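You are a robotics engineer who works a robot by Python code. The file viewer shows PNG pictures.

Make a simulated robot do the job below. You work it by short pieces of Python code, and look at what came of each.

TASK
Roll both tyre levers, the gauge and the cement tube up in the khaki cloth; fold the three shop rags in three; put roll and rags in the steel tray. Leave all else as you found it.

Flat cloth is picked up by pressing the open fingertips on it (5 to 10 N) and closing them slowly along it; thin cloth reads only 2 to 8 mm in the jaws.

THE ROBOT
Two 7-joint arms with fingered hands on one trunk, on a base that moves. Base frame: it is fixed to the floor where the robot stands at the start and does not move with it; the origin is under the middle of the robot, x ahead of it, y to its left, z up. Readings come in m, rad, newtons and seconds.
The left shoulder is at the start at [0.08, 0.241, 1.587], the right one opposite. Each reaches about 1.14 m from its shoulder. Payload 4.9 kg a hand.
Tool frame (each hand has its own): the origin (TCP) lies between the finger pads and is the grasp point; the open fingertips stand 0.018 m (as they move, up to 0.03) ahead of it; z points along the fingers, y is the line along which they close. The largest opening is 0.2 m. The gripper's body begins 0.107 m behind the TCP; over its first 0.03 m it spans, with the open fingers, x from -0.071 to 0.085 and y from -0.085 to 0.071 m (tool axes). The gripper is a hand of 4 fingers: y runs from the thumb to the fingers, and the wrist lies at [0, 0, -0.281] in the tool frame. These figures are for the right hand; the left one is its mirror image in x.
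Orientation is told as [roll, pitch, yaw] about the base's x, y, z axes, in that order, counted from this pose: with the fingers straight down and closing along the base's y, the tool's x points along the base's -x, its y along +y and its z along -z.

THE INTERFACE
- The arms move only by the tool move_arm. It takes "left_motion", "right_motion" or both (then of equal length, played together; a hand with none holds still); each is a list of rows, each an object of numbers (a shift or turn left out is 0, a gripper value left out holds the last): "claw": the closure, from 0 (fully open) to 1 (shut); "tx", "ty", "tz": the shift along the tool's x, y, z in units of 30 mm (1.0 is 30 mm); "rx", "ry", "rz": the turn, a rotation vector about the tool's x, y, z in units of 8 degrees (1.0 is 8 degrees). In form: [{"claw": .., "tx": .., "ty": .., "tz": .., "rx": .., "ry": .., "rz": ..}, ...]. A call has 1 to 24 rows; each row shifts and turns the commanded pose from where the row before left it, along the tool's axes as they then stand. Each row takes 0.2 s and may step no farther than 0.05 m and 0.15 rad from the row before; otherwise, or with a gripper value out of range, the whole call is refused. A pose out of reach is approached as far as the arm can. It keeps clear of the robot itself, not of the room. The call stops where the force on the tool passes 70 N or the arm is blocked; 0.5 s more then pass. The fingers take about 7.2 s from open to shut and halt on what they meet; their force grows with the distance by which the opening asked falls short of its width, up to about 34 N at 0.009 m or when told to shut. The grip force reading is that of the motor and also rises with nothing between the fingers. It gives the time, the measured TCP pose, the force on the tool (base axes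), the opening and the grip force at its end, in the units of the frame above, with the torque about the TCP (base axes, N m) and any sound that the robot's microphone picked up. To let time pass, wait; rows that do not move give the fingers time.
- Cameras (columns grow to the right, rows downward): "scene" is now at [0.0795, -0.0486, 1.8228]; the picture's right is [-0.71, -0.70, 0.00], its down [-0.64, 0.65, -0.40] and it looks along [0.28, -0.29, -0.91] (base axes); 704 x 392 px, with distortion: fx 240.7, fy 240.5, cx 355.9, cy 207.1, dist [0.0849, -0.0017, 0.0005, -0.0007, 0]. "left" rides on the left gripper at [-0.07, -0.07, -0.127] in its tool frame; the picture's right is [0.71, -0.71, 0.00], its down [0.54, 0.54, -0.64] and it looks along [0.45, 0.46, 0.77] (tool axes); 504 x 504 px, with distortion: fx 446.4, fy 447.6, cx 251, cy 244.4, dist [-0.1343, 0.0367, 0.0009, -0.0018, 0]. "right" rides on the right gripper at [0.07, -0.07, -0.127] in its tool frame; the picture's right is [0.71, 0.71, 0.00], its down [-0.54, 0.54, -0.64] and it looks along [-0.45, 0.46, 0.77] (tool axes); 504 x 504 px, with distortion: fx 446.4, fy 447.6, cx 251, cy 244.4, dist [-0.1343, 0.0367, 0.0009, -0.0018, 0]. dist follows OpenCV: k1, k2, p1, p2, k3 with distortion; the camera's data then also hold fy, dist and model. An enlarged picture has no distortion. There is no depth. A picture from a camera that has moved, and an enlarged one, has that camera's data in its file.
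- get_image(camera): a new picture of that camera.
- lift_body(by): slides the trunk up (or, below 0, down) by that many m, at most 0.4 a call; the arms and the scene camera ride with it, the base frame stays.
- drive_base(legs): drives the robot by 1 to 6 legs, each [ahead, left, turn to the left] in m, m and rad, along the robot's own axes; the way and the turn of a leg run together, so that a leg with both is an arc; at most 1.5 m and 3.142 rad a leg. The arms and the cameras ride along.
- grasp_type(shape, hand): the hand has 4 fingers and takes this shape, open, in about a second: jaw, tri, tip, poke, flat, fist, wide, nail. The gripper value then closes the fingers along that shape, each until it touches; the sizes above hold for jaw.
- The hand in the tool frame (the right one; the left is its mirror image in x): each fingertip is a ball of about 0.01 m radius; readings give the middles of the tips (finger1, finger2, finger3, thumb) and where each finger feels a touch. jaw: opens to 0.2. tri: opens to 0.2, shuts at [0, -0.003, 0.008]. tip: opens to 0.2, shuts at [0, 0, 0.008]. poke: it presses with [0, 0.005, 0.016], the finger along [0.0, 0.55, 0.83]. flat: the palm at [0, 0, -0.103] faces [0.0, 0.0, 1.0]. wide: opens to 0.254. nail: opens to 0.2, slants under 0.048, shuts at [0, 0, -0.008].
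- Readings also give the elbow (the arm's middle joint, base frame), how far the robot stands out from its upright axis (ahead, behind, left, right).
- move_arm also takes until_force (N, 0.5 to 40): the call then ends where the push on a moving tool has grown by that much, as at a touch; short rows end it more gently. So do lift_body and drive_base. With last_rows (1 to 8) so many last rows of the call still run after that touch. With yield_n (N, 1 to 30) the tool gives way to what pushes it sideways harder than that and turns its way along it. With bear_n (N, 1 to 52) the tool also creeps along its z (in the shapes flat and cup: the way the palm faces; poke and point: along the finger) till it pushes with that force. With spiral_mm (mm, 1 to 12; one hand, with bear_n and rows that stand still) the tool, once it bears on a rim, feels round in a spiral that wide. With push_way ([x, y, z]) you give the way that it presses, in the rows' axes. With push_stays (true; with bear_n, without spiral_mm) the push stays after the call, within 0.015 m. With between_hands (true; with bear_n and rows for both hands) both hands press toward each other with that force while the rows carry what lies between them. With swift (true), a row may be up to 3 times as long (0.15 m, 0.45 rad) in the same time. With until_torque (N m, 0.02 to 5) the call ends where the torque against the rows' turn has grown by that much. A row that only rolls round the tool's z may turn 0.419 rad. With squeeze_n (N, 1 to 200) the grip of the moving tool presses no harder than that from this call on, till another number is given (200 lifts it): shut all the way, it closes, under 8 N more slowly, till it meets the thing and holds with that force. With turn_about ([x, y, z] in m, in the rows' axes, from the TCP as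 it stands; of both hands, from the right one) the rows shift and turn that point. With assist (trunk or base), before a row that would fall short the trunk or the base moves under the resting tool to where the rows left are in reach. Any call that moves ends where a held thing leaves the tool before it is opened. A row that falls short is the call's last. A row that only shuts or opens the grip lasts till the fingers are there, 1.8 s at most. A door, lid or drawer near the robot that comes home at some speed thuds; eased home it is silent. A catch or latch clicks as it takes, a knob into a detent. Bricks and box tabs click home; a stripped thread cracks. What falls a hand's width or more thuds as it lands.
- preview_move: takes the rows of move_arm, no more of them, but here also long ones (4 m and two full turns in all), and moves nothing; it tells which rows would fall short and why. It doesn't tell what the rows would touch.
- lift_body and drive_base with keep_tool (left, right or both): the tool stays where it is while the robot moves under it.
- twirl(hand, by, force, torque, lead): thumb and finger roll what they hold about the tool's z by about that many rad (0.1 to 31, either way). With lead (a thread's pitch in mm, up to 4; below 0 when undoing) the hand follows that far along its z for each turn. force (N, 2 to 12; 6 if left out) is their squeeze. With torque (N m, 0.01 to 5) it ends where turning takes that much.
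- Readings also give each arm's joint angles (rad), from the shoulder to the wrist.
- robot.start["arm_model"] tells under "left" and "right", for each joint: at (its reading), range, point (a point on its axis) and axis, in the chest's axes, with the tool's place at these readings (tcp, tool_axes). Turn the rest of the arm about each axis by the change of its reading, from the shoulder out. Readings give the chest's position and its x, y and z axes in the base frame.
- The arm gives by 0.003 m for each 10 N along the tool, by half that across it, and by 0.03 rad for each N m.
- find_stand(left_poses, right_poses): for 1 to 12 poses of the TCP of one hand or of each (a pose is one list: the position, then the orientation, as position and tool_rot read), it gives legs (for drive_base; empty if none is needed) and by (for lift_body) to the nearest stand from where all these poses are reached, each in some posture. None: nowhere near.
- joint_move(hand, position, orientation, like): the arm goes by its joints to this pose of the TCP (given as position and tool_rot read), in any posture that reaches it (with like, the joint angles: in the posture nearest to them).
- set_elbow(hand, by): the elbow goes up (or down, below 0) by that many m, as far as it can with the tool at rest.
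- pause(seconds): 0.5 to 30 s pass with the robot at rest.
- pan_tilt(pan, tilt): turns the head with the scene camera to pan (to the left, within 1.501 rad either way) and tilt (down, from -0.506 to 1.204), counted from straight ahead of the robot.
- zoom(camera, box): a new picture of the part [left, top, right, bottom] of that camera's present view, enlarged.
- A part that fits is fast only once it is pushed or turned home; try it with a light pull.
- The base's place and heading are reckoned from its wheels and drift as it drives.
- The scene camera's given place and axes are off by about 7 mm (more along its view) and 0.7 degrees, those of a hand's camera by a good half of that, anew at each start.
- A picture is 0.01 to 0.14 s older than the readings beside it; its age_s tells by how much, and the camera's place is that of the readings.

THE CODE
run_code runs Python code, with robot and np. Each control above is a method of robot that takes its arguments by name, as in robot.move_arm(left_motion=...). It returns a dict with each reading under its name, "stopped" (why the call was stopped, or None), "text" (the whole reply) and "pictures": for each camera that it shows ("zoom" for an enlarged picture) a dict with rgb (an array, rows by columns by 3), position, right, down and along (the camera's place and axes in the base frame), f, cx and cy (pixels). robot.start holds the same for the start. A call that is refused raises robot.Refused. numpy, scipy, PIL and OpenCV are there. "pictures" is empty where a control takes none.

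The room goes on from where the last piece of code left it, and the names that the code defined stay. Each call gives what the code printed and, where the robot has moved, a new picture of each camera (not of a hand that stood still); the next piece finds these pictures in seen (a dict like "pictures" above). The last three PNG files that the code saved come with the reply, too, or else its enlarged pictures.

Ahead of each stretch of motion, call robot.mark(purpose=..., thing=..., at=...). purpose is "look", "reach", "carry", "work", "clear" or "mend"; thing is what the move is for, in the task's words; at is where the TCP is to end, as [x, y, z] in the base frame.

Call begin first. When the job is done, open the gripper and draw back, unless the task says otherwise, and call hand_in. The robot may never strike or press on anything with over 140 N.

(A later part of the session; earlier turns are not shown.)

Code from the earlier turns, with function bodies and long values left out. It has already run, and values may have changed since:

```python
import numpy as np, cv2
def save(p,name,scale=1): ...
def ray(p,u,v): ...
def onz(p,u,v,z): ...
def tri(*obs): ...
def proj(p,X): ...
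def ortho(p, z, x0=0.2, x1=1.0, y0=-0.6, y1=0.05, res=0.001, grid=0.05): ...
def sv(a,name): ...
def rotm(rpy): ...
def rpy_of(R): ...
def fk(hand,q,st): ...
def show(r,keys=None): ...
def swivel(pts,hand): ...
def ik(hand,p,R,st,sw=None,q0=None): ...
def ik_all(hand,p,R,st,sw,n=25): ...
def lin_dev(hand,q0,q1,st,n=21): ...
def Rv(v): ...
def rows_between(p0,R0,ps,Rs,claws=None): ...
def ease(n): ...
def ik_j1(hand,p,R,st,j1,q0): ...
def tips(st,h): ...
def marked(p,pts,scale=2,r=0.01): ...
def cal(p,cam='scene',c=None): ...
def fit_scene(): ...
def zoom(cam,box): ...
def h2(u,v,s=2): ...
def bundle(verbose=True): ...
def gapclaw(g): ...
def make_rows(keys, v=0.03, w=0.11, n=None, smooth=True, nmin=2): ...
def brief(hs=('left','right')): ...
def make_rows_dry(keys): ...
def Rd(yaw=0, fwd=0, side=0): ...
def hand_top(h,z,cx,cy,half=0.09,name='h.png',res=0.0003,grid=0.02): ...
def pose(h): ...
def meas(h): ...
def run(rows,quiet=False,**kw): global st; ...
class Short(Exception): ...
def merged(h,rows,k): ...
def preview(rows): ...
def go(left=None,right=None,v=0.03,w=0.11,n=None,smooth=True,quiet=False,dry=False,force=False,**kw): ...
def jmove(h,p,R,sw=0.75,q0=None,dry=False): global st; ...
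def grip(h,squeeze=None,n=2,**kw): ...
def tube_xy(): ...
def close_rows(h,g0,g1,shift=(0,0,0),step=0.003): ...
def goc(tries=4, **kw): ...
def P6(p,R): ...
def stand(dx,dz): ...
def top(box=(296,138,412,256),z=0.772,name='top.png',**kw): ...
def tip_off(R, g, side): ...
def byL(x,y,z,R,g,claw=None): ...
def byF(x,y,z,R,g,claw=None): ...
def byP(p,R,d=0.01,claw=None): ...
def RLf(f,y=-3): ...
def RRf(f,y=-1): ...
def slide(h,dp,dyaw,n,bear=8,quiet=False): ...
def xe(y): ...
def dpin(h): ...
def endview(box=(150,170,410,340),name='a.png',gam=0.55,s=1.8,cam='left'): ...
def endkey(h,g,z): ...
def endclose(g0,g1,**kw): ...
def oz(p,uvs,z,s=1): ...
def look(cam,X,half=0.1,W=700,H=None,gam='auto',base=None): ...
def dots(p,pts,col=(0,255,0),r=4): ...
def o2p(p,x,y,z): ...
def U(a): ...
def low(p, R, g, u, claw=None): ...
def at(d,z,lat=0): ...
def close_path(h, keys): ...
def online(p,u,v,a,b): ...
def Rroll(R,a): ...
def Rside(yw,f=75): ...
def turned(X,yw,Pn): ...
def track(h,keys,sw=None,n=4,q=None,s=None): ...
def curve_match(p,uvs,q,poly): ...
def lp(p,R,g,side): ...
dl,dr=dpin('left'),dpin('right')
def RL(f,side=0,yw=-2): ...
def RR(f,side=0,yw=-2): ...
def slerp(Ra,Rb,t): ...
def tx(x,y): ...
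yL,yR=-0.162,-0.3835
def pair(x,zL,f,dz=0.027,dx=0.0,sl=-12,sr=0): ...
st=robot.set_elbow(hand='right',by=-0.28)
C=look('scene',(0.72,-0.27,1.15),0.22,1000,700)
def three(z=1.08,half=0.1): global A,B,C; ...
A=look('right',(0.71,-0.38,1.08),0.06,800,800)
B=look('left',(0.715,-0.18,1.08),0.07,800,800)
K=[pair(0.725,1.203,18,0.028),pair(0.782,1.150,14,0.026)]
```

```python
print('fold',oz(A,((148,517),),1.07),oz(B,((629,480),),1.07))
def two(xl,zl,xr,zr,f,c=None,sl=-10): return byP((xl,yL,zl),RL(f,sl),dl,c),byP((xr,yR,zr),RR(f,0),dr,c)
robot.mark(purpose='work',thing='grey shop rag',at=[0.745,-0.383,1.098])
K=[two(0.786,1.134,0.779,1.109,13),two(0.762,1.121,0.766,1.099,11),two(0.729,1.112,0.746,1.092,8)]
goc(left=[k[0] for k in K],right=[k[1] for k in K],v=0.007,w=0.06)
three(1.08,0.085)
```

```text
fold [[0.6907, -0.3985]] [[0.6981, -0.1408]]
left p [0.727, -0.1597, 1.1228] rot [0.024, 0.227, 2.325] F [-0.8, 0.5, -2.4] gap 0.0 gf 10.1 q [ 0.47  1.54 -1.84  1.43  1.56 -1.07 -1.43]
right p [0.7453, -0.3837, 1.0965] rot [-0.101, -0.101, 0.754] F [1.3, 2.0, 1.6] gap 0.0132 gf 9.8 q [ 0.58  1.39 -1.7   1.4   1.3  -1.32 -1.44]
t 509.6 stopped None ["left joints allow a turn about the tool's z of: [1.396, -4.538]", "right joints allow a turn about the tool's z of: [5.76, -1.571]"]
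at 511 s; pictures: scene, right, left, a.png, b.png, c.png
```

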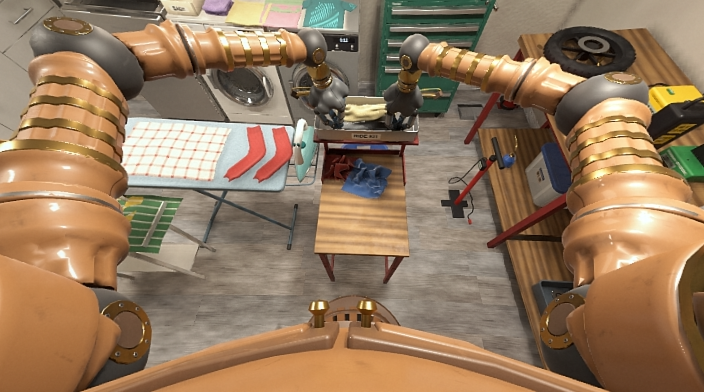

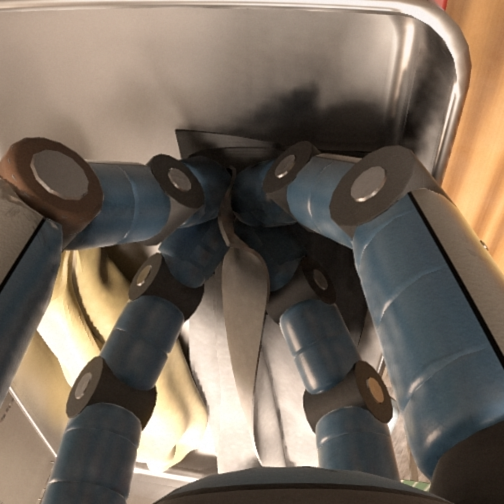

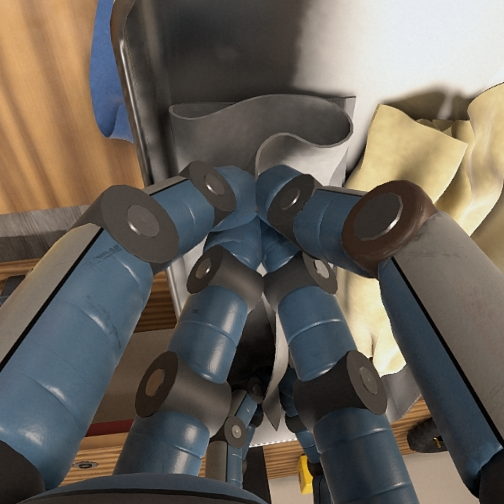

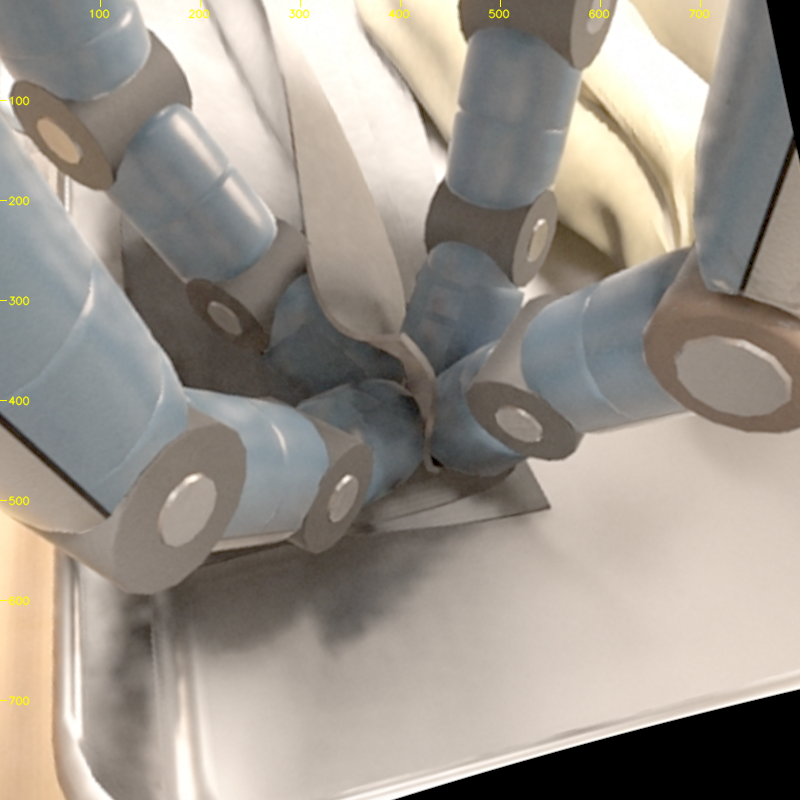

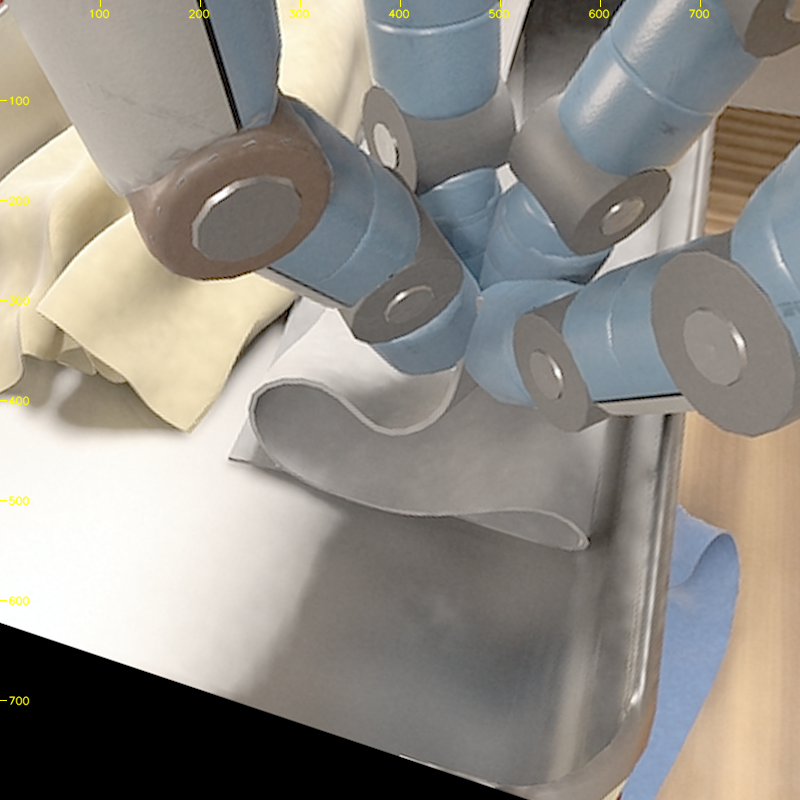

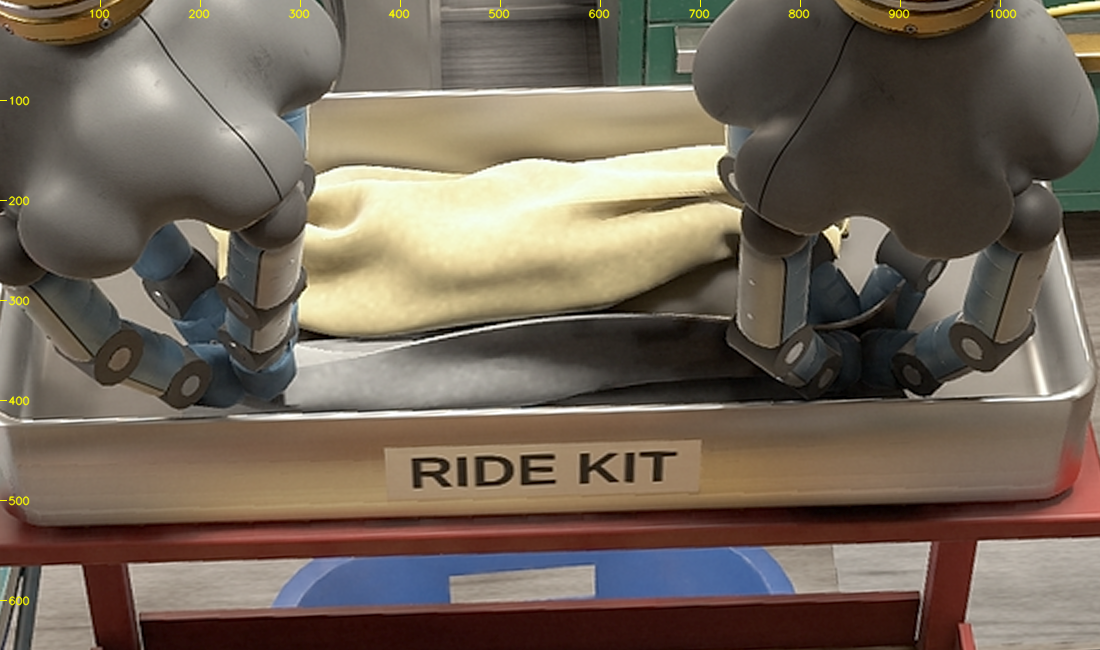

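```python
def ony(p,u,v,y):
    o,d=ray(p,u,v);return o+d*(y-o[1])/d[1]
for y in(-0.135,-0.14):
    pts=np.array([ony(B,u,v,y) for u,v in((230,460),(450,518),(570,549),(589,543),(540,512),(450,515),(350,500),(270,455),(254,408),(285,380),(340,398),(395,433),(440,415),(465,365))])
    s=np.r_[0,np.cumsum(np.linalg.norm(np.diff(pts,axis=0),axis=1))]
    print(y);print(np.round(np.c_[pts[:,0],pts[:,2],s],3).tolist())
```

```text
-0.135
[[0.773, 1.082, 0.0], [0.729, 1.078, 0.045], [0.705, 1.076, 0.069], [0.702, 1.08, 0.073], [0.712, 1.087, 0.085], [0.729, 1.079, 0.104], [0.749, 1.077, 0.124], [0.765, 1.087, 0.142], [0.766, 1.101, 0.156], [0.759, 1.11, 0.168], [0.749, 1.108, 0.178], [0.74, 1.102, 0.19], [0.732, 1.109, 0.201], [0.728, 1.122, 0.215]]
-0.14
[[0.777, 1.074, 0.0], [0.729, 1.07, 0.047], [0.705, 1.068, 0.072], [0.701, 1.072, 0.077], [0.712, 1.079, 0.09], [0.729, 1.071, 0.109], [0.751, 1.069, 0.131], [0.767, 1.079, 0.15], [0.769, 1.094, 0.165], [0.761, 1.104, 0.177], [0.751, 1.102, 0.188], [0.741, 1.095, 0.2], [0.733, 1.103, 0.211], [0.729, 1.117, 0.226]]
at 511 s; pictures: none, as the robot has not moved
```

```python
robot.mark(purpose='clear',thing='grey shop rag',at=[0.715,-0.383,1.17])
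c=gapclaw(0.03)
K=[two(0.729,1.117,0.747,1.094,6,c)]
goc(left=[k[0] for k in K],right=[k[1] for k in K],v=0.007,w=0.06,quiet=True)
A0=look('right',(0.745,-0.38,1.08),0.085,800,800);B0=look('left',(0.745,-0.16,1.08),0.085,800,800)
K=[two(0.722,1.128,0.733,1.115,6,c),two(0.715,1.145,0.715,1.135,6,c),two(0.72,1.185,0.715,1.18,10,c)]
goc(left=[k[0] for k in K],right=[k[1] for k in K],v=0.012,w=0.06)
three(1.08,0.085)
```

```text
left p [0.7176, -0.1601, 1.1956] rot [-0.002, 0.246, 2.32] F [-2.5, -1.3, -2.1] gap 0.03 gf 0.1 q [ 0.51  1.64 -1.79  1.54  1.6  -1.11 -1.37]
right p [0.7137, -0.3837, 1.1851] rot [-0.122, -0.126, 0.756] F [0.2, 0.6, -1.8] gap 0.0307 gf 0.1 q [ 0.66  1.49 -1.64  1.61  1.34 -1.4  -1.34]
t 515.2 stopped None ["left joints allow a turn about the tool's z of: [1.571, -4.363]", "right joints allow a turn about the tool's z of: [4.712, -1.571]"]
at 515 s; pictures: scene, right, left, a.png, b.png, c.png
```

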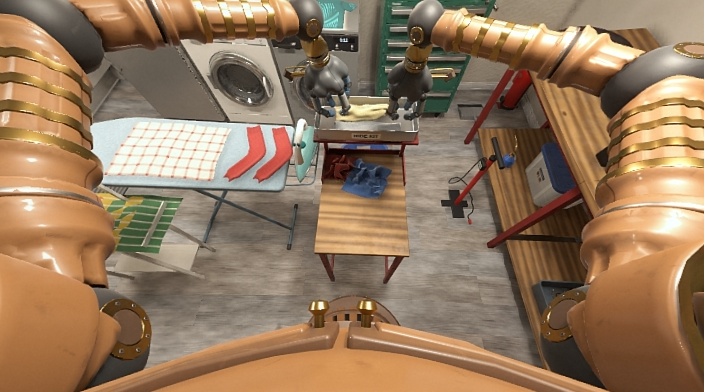

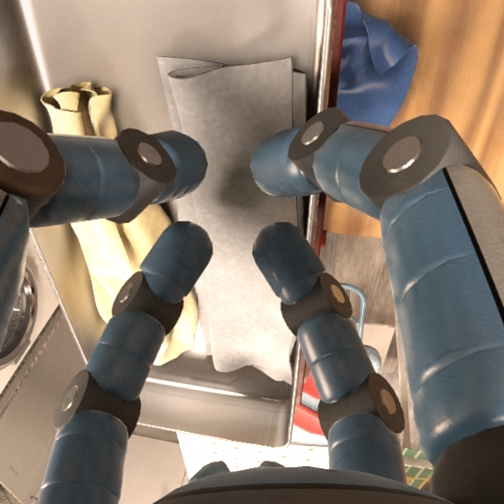

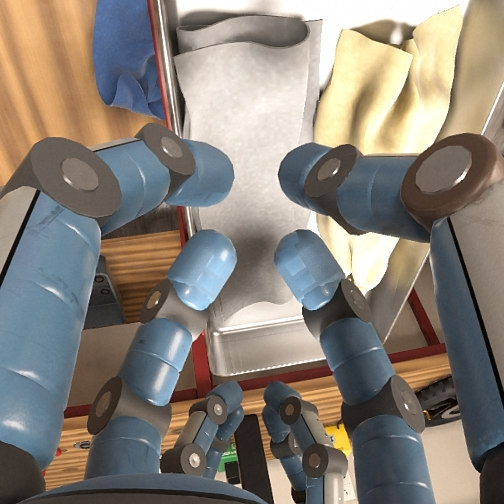

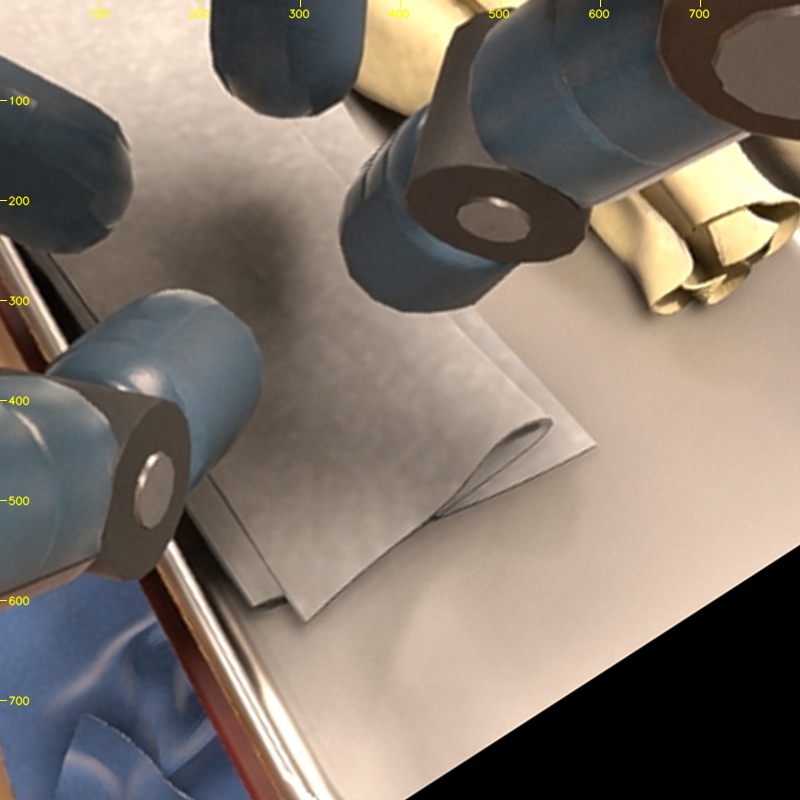

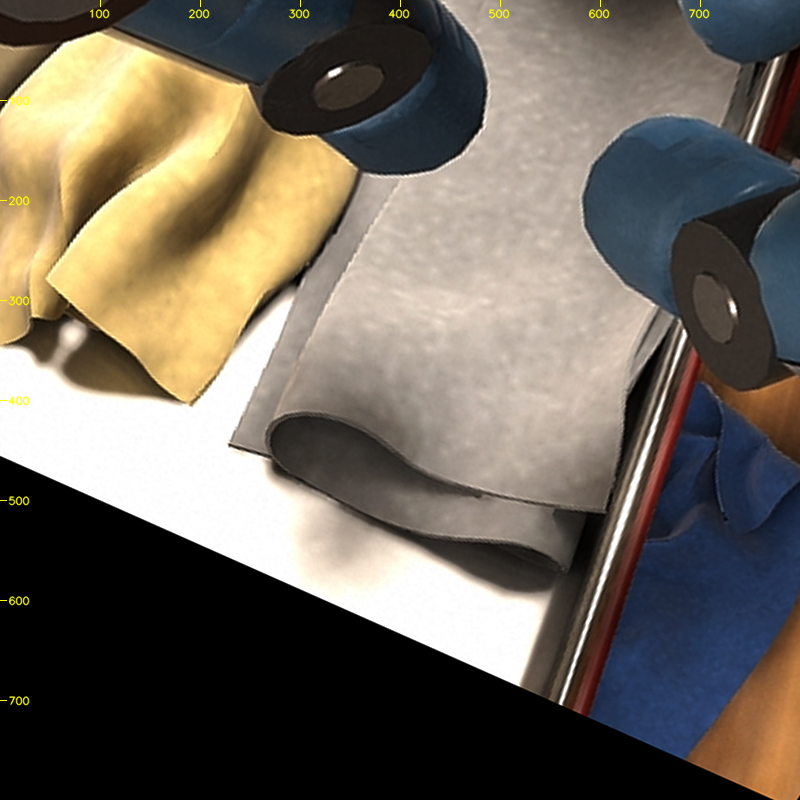

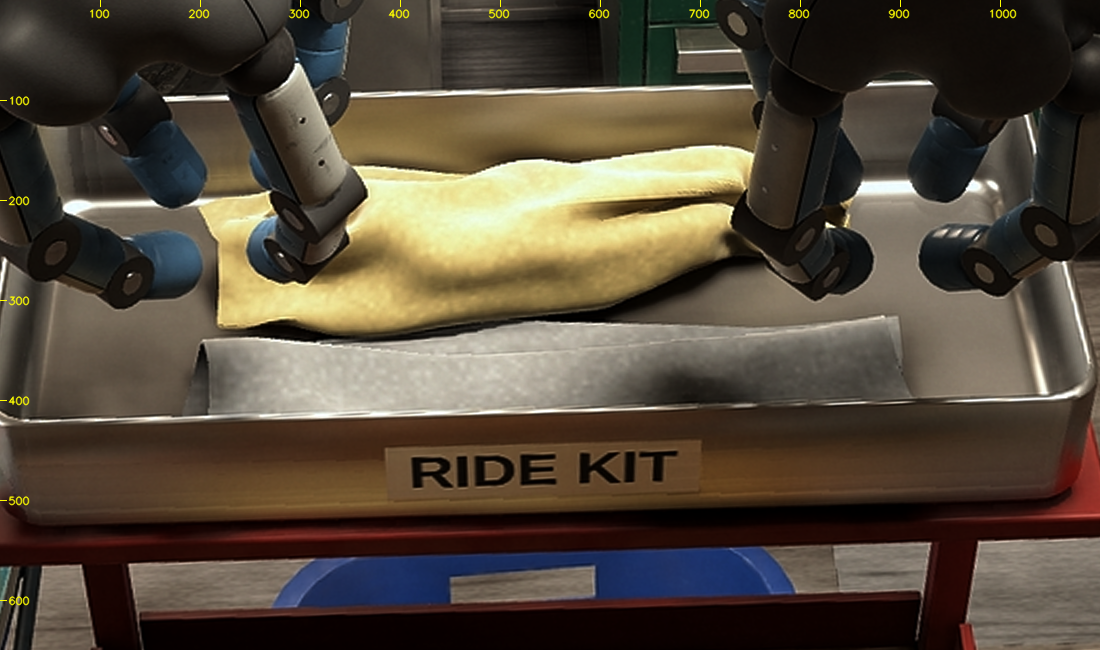

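```python
C=look('scene',(0.70,-0.24,0.78),0.21,1100,750);sv(C['rgb'],'c.png')
sv(ortho(C,0.776,x0=0.56,x1=0.88,y0=-0.48,y1=-0.04,res=0.0004),'top.png')
A=look('right',(0.64,-0.29,0.78),0.1,700,700);B=look('left',(0.64,-0.25,0.78),0.1,700,700);sv(np.hstack([A['rgb'],B['rgb']]),'a.png')
```

```text
at 515 s; pictures: c.png, top.png, a.png
```

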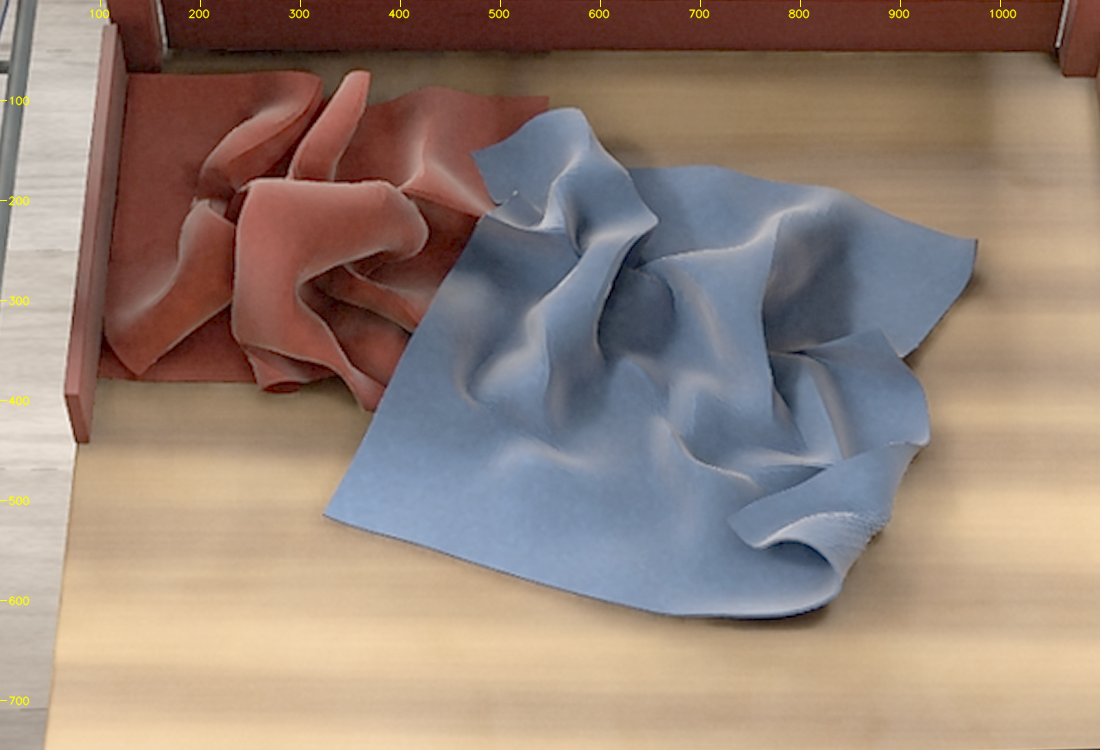

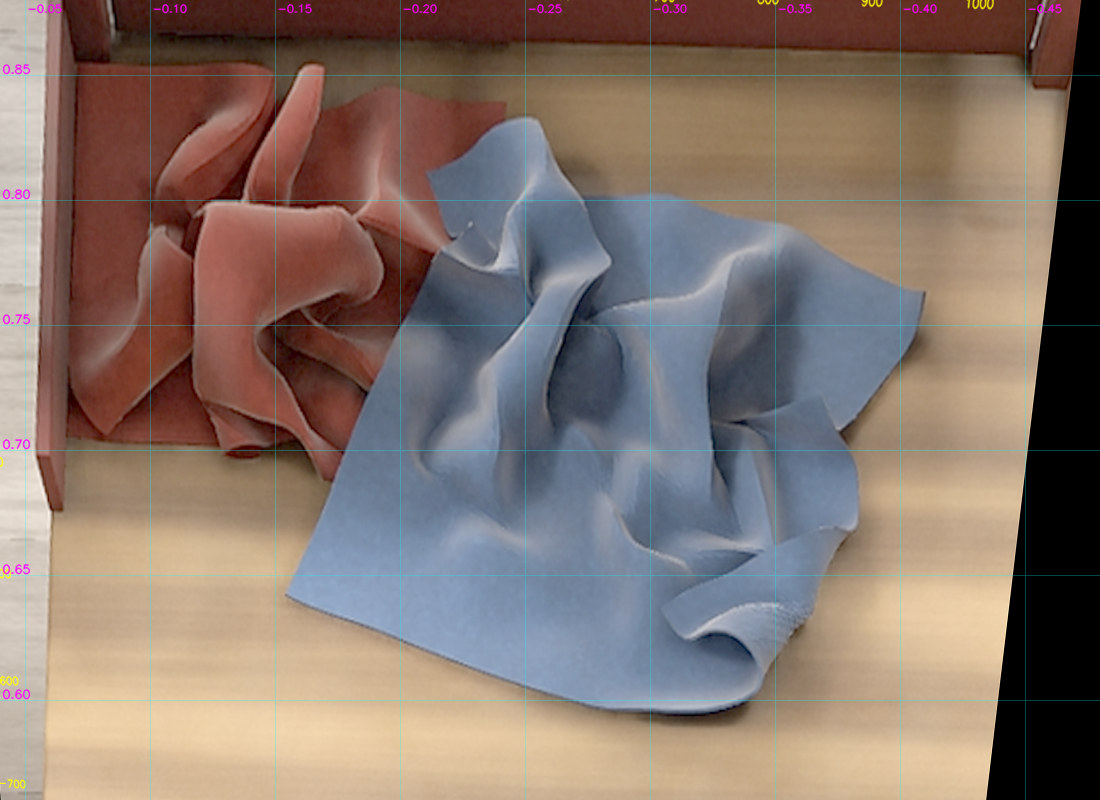

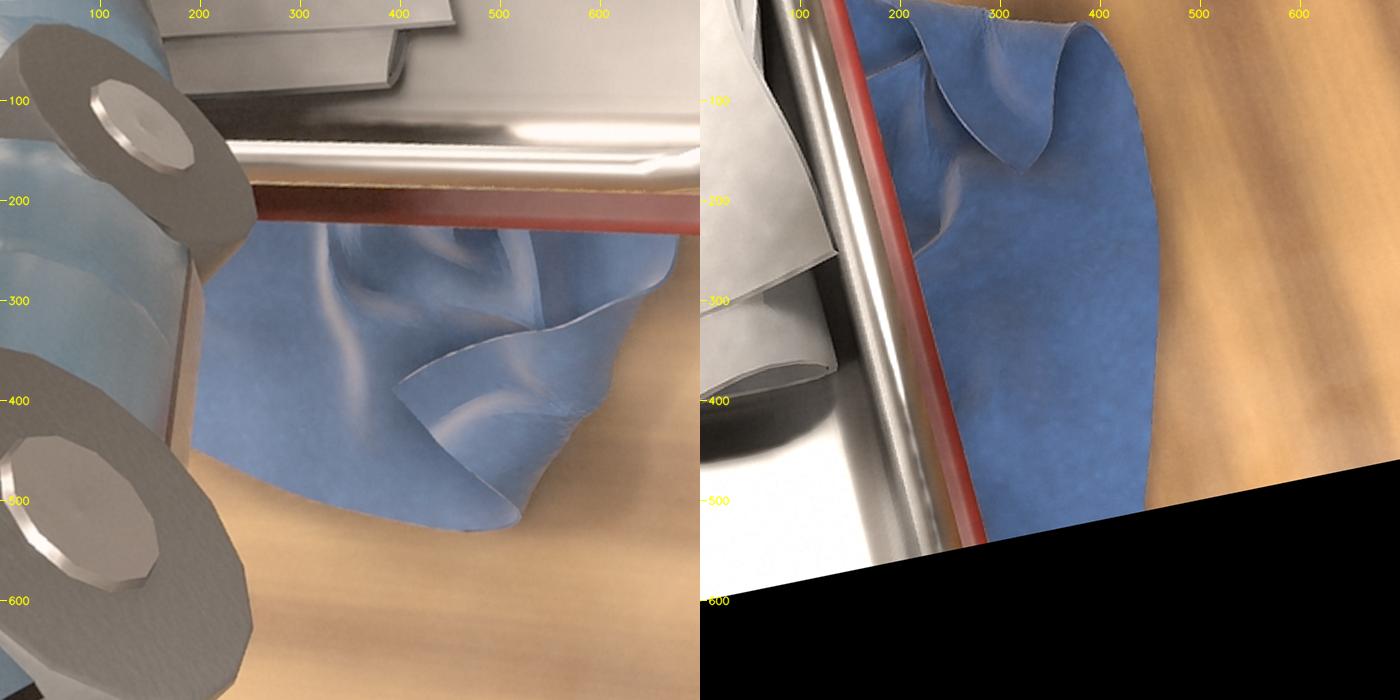

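```python
print('NR corner',tri((C,728,518),(A,394,391),(B,325,172)))
print('NL corner',onz(C,323,516,0.773))
print('front edge of flap');curve_match(A,((420,420),(450,452),(485,482),(518,512),(505,526),(460,531),(380,519),(280,486)),B,((325,172),(348,140),(356,90),(365,45),(382,23),(410,42),(440,110),(457,200),(459,290),(455,380)))
print('side edge of flap');curve_match(A,((440,360),(490,338),(545,328),(600,308)),B,((325,172),(285,140),(250,100),(228,55),(215,20)))
```

```text
NR corner (array([ 0.6307, -0.3045,  0.7857]), [0.0008, 0.0016, 0.001])
NL corner [ 0.6433 -0.154   0.773 ]
front edge of flap
    [ 0.6216 -0.3132  0.7867] [0.0001, 0.0001]
    [ 0.6145 -0.326   0.8001] [0.0001, 0.0001]
    [ 0.6071 -0.3362  0.8011] [0.0, 0.0]
    [ 0.5818 -0.3169  0.6937] [0.0, 0.0]
    [ 0.5894 -0.3323  0.7663] [0.0, 0.0]
    [ 0.5896 -0.3213  0.7741] [0.001, 0.001]
    [ 0.5959 -0.3066  0.8017] [0.0005, 0.0005]
    [ 0.612  -0.3     0.8588] [0.0001, 0.0001]
side edge of flap
    [ 0.6379 -0.3173  0.7814] [0.0001, 0.0001]
    [ 0.6445 -0.332   0.7821] [0.0001, 0.0001]
    [ 0.6477 -0.3478  0.7827] [0.0, 0.0]
    [ 0.6512 -0.3631  0.7835] [0.0023, 0.0023]
at 515 s; pictures: none, as the robot has not moved
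```

```python
def one(p,R,g):  # key that puts the lowest single tip at p
    r=g/2+0.0095;T=np.array([[r,0,.008],[0,r,.008],[-r,0,.008],[0,-r,.008]])@R.T
    return (np.array(p,float)-T[np.argmin(T[:,2])],R,gapclaw(g))
Rs=Rv([0,0,np.radians(-66)])@Rd(180,32)
robot.mark(purpose='reach',thing='blue shop rag',at=[float(x) for x in one((0.602,-0.29,0.79),Rs,0.1)[0]])
L=[((0.60,-0.16,1.18),RL(15,-12),gapclaw(0.045)),((0.56,-0.22,1.0),slerp(RL(15,-12),Rs,0.6),gapclaw(0.08)),one((0.598,-0.275,0.82),Rs,0.1),one((0.603,-0.295,0.7885),Rs,0.1)]
Rr=[((0.60,-0.42,1.18),RR(18,0),None),((0.54,-0.55,1.03),RR(22,0),None),((0.53,-0.60,0.93),RR(22,5),None),((0.53,-0.60,0.91),RR(22,5),None)]
go(left=L,right=Rr,v=0.028,dry=True)
go(left=L,right=Rr,v=0.028)
print(tips(st,'left'),st['left_elbow'],st['right_elbow'])
X=(0.615,-0.33,0.785)
A=look('right',X,0.08,800,700);B=look('left',X,0.07,800,700);C=look('scene',X,0.12,800,700)
sv(A['rgb'],'a.png');sv(B['rgb'],'b.png');sv(C['rgb'],'c.png')
```

```text
rows 22 every row is in reach
left fingertips at the last pose, as now bent (base frame): [[0.615, -0.321, 0.806], [0.601, -0.351, 0.819], [0.633, -0.36, 0.833], [0.647, -0.331, 0.819]]
right fingertips at the last pose, as now bent (base frame): [[0.517, -0.616, 0.894], [0.517, -0.581, 0.896], [0.55, -0.583, 0.91], [0.549, -0.618, 0.907]]
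left p [0.6229, -0.3365, 0.8253] rot [-0.007, 0.557, 1.986] F [-2.1, -0.1, -4.4] gap 0.0982 gf 0.0 q [ 0.24  1.12 -2.12  1.19  1.24 -0.38 -1.52]
right p [0.5292, -0.6002, 0.9089] rot [-0.216, -0.332, 0.784] F [-0.8, 1.2, 1.9] gap 0.0307 gf 0.1 q [ 1.34  1.24 -2.19  1.89  0.7  -0.83 -1.35]
t 520.3 stopped None ["left joints allow a turn about the tool's z of: [2.094, -5.236]", "right joints allow a turn about the tool's z of: [5.76, -2.269]"]
[[ 0.6043 -0.2934  0.787 ]
 [ 0.5708 -0.3643  0.818 ]
 [ 0.6443 -0.3864  0.8496]
 [ 0.6803 -0.3163  0.8186]] [0.393, 0.084, 1.321] [0.138, -0.855, 1.364]
at 520 s; pictures: scene, right, left, a.png, b.png, c.png
```

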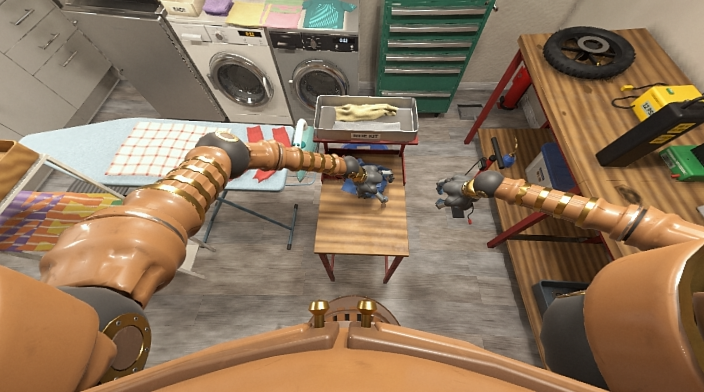

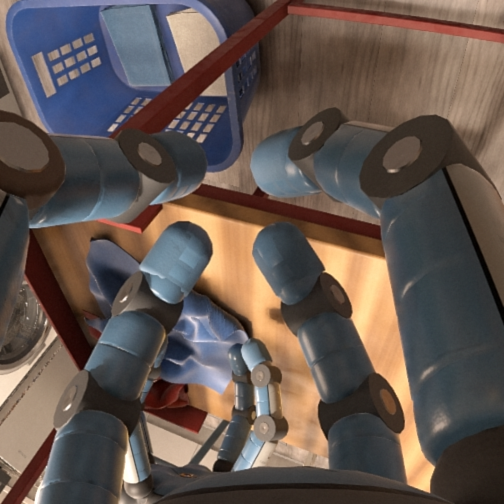

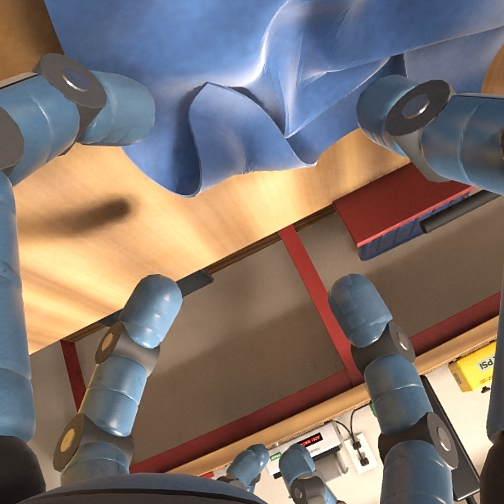

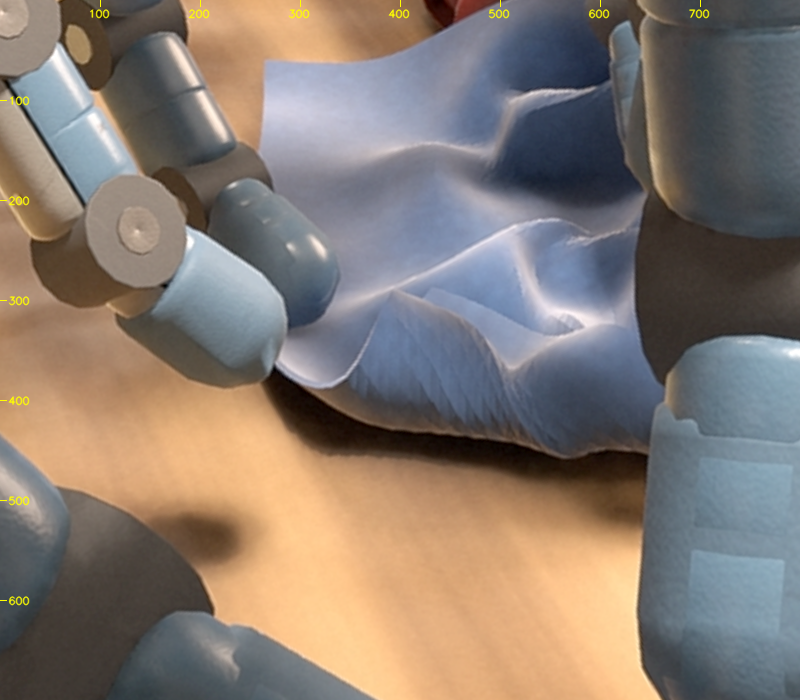

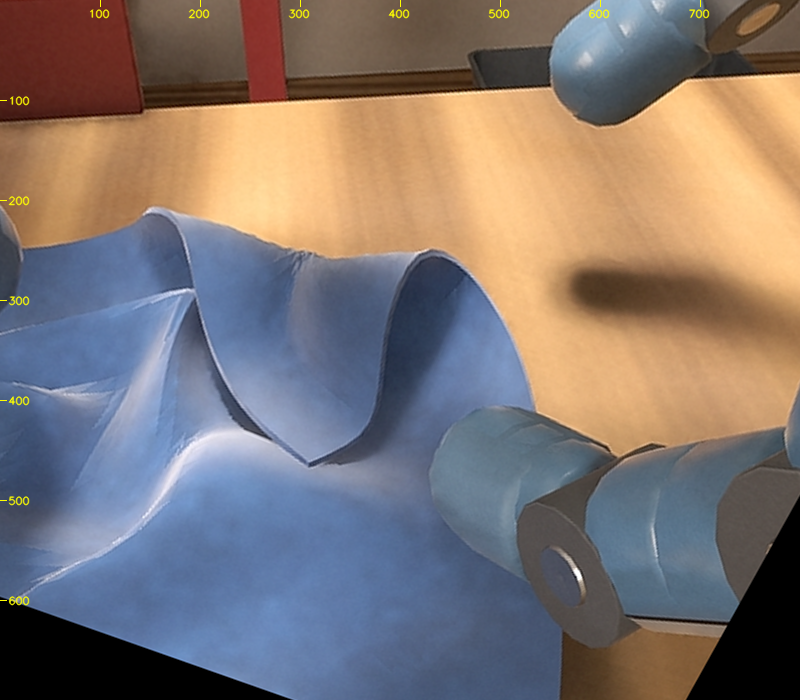

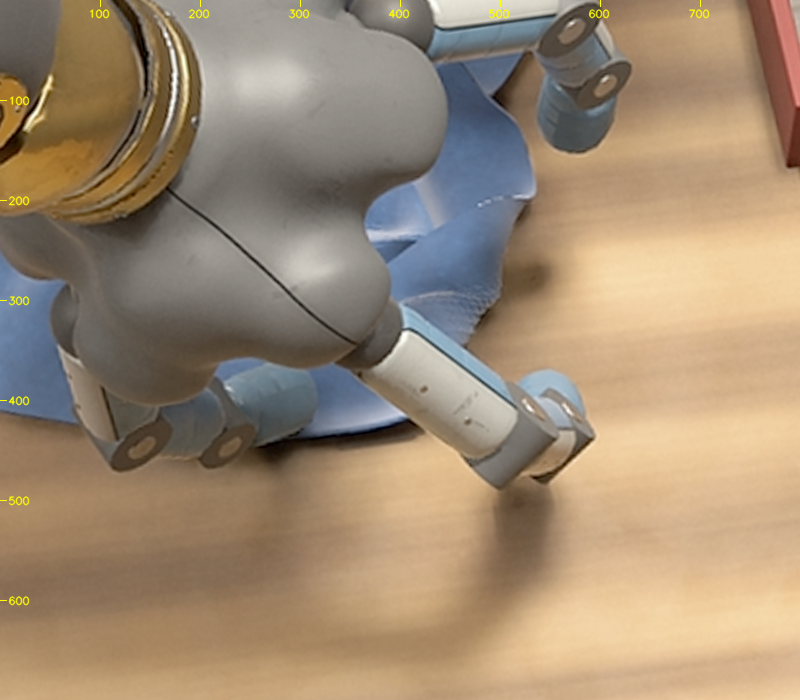

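```python
robot.mark(purpose='work',thing='blue shop rag',at=[float(x) for x in one((0.588,-0.415,0.796),Rs,0.1)[0]])
go(left=[one(p,Rs,0.1) for p in((0.612,-0.319,0.788),(0.622,-0.338,0.790),(0.618,-0.368,0.803),(0.592,-0.412,0.798))],v=0.009)
X=(0.61,-0.37,0.785)
A=look('right',X,0.1,800,700);B=look('left',X,0.09,800,700);C=look('scene',(0.66,-0.29,0.78),0.2,900,700)
sv(A['rgb'],'a.png');sv(B['rgb'],'b.png');sv(C['rgb'],'c.png')
```

```text
left p [0.6109, -0.4548, 0.8367] rot [-0.007, 0.557, 1.986] F [-0.7, 1.7, -2.0] gap 0.0984 gf 0.0 q [-0.01  1.12 -2.05  1.05  1.23 -0.4  -1.39]
t 524.1 stopped None ["left joints allow a turn about the tool's z of: [1.92, -5.061]"]
at 524 s; pictures: scene, left, a.png, b.png, c.png
```

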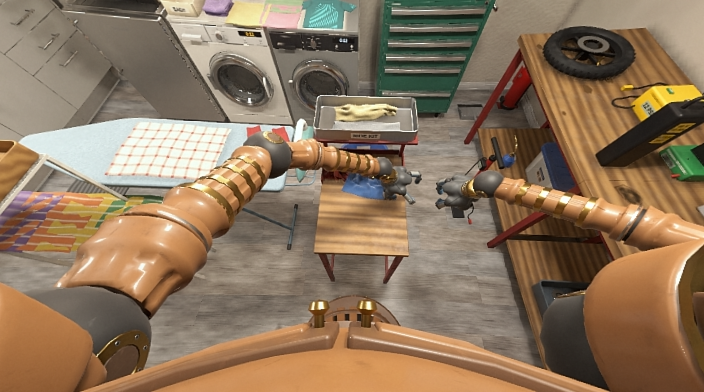

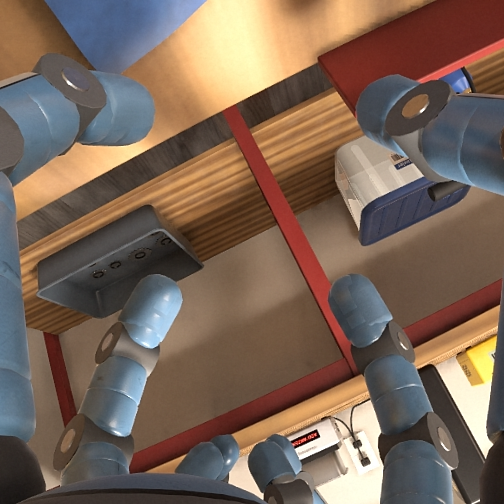

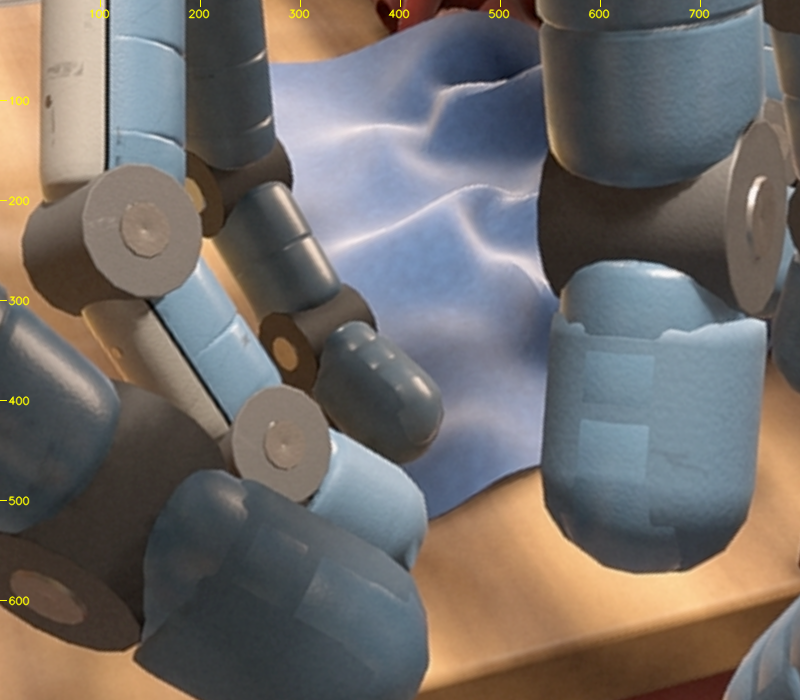

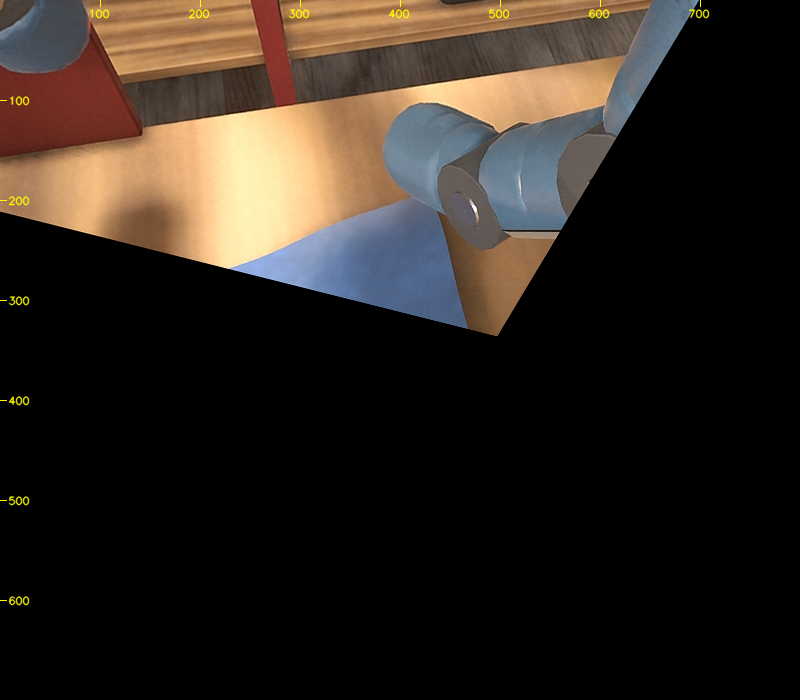

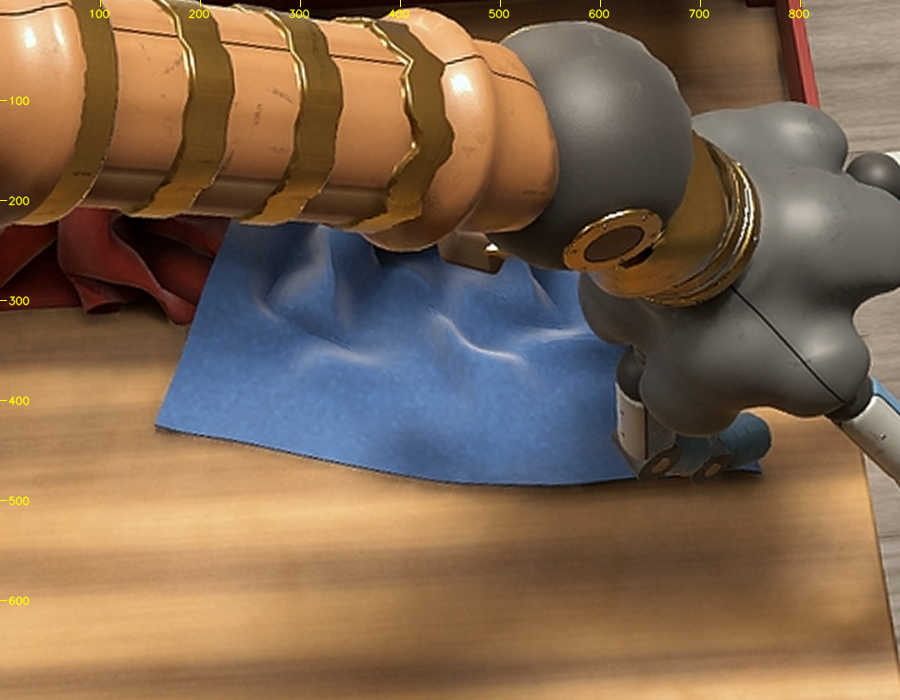

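```python
print(oz(C,((155,426),(300,458),(450,482),(600,483),(762,474),(190,325)),0.773),oz(B,((232,268),(410,198),(466,325)),0.775))
def rear(x,y,z,R,g): return low((x,y,z),R,g,R[:,2]*[1,1,0]/np.linalg.norm(R[:2,2]))
pL=(0.666,-0.198);pR=(0.635,-0.381)
RlD=RL(16,0,-14);RrD=RR(14,0,-3)
robot.mark(purpose='reach',thing='blue shop rag',at=[0.64,-0.381,0.81])
L=[((0.60,-0.40,0.875),slerp(Rs,RlD,0.2),gapclaw(0.085)),((0.62,-0.25,0.87),slerp(Rs,RlD,0.75),gapclaw(0.05)),rear(*pL,0.815,RlD,0.03),rear(*pL,0.79,RlD,0.03)]
Rr=[((0.54,-0.60,0.91),RR(21,4),None),((0.58,-0.49,0.88),RR(17,2),None),rear(*pR,0.815,RrD,0.03),rear(*pR,0.79,RrD,0.03)]
go(left=L,right=Rr,v=0.022,dry=True)
go(left=L,right=Rr,v=0.022)
print(tips(st,'left'),tips(st,'right'))
hand_top('left',0.773,0.66,-0.21,half=0.08,name='a.png');hand_top('right',0.773,0.63,-0.37,half=0.08,name='b.png');
```

```text
[[0.6375, -0.1575], [0.6152, -0.2199], [0.5969, -0.2839], [0.5902, -0.3487], [0.5879, -0.4193], [0.6889, -0.1752]] [[0.6461, -0.4078], [0.5954, -0.4195], [0.5913, -0.3776]]
rows 20 every row is in reach
left fingertips at the last pose, as now bent (base frame): [[0.652, -0.151, 0.784], [0.632, -0.233, 0.784], [0.71, -0.252, 0.807], [0.731, -0.171, 0.807]]
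right fingertips at the last pose, as now bent (base frame): [[0.635, -0.399, 0.789], [0.636, -0.364, 0.789], [0.67, -0.366, 0.797], [0.668, -0.401, 0.797]]
left p [0.6791, -0.202, 0.8031] rot [-0.199, 0.195, 2.096] F [-1.3, 0.1, -2.7] gap 0.0312 gf 0.1 q [ 0.2   1.18 -2.15  1.09  1.12 -0.72 -1.33]
right p [0.65, -0.3827, 0.8014] rot [-0.173, -0.175, 0.747] F [-0.2, 1.3, 2.0] gap 0.0307 gf 0.0 q [ 0.63  0.99 -1.94  1.3   0.8  -0.98 -1.26]
t 528.7 stopped None ["left joints allow a turn about the tool's z of: [1.745, -5.061]", "right joints allow a turn about the tool's z of: [5.061, -2.094]"]
[[ 0.6683 -0.1812  0.7906]
 [ 0.6615 -0.2154  0.7911]
 [ 0.6937 -0.2231  0.7998]
 [ 0.702  -0.1894  0.8006]] [[ 0.635  -0.3988  0.7889]
 [ 0.636  -0.3648  0.7893]
 [ 0.669  -0.366   0.7978]
 [ 0.668  -0.4013  0.7978]]
at 529 s; pictures: scene, right, left, a.png, b.png
```

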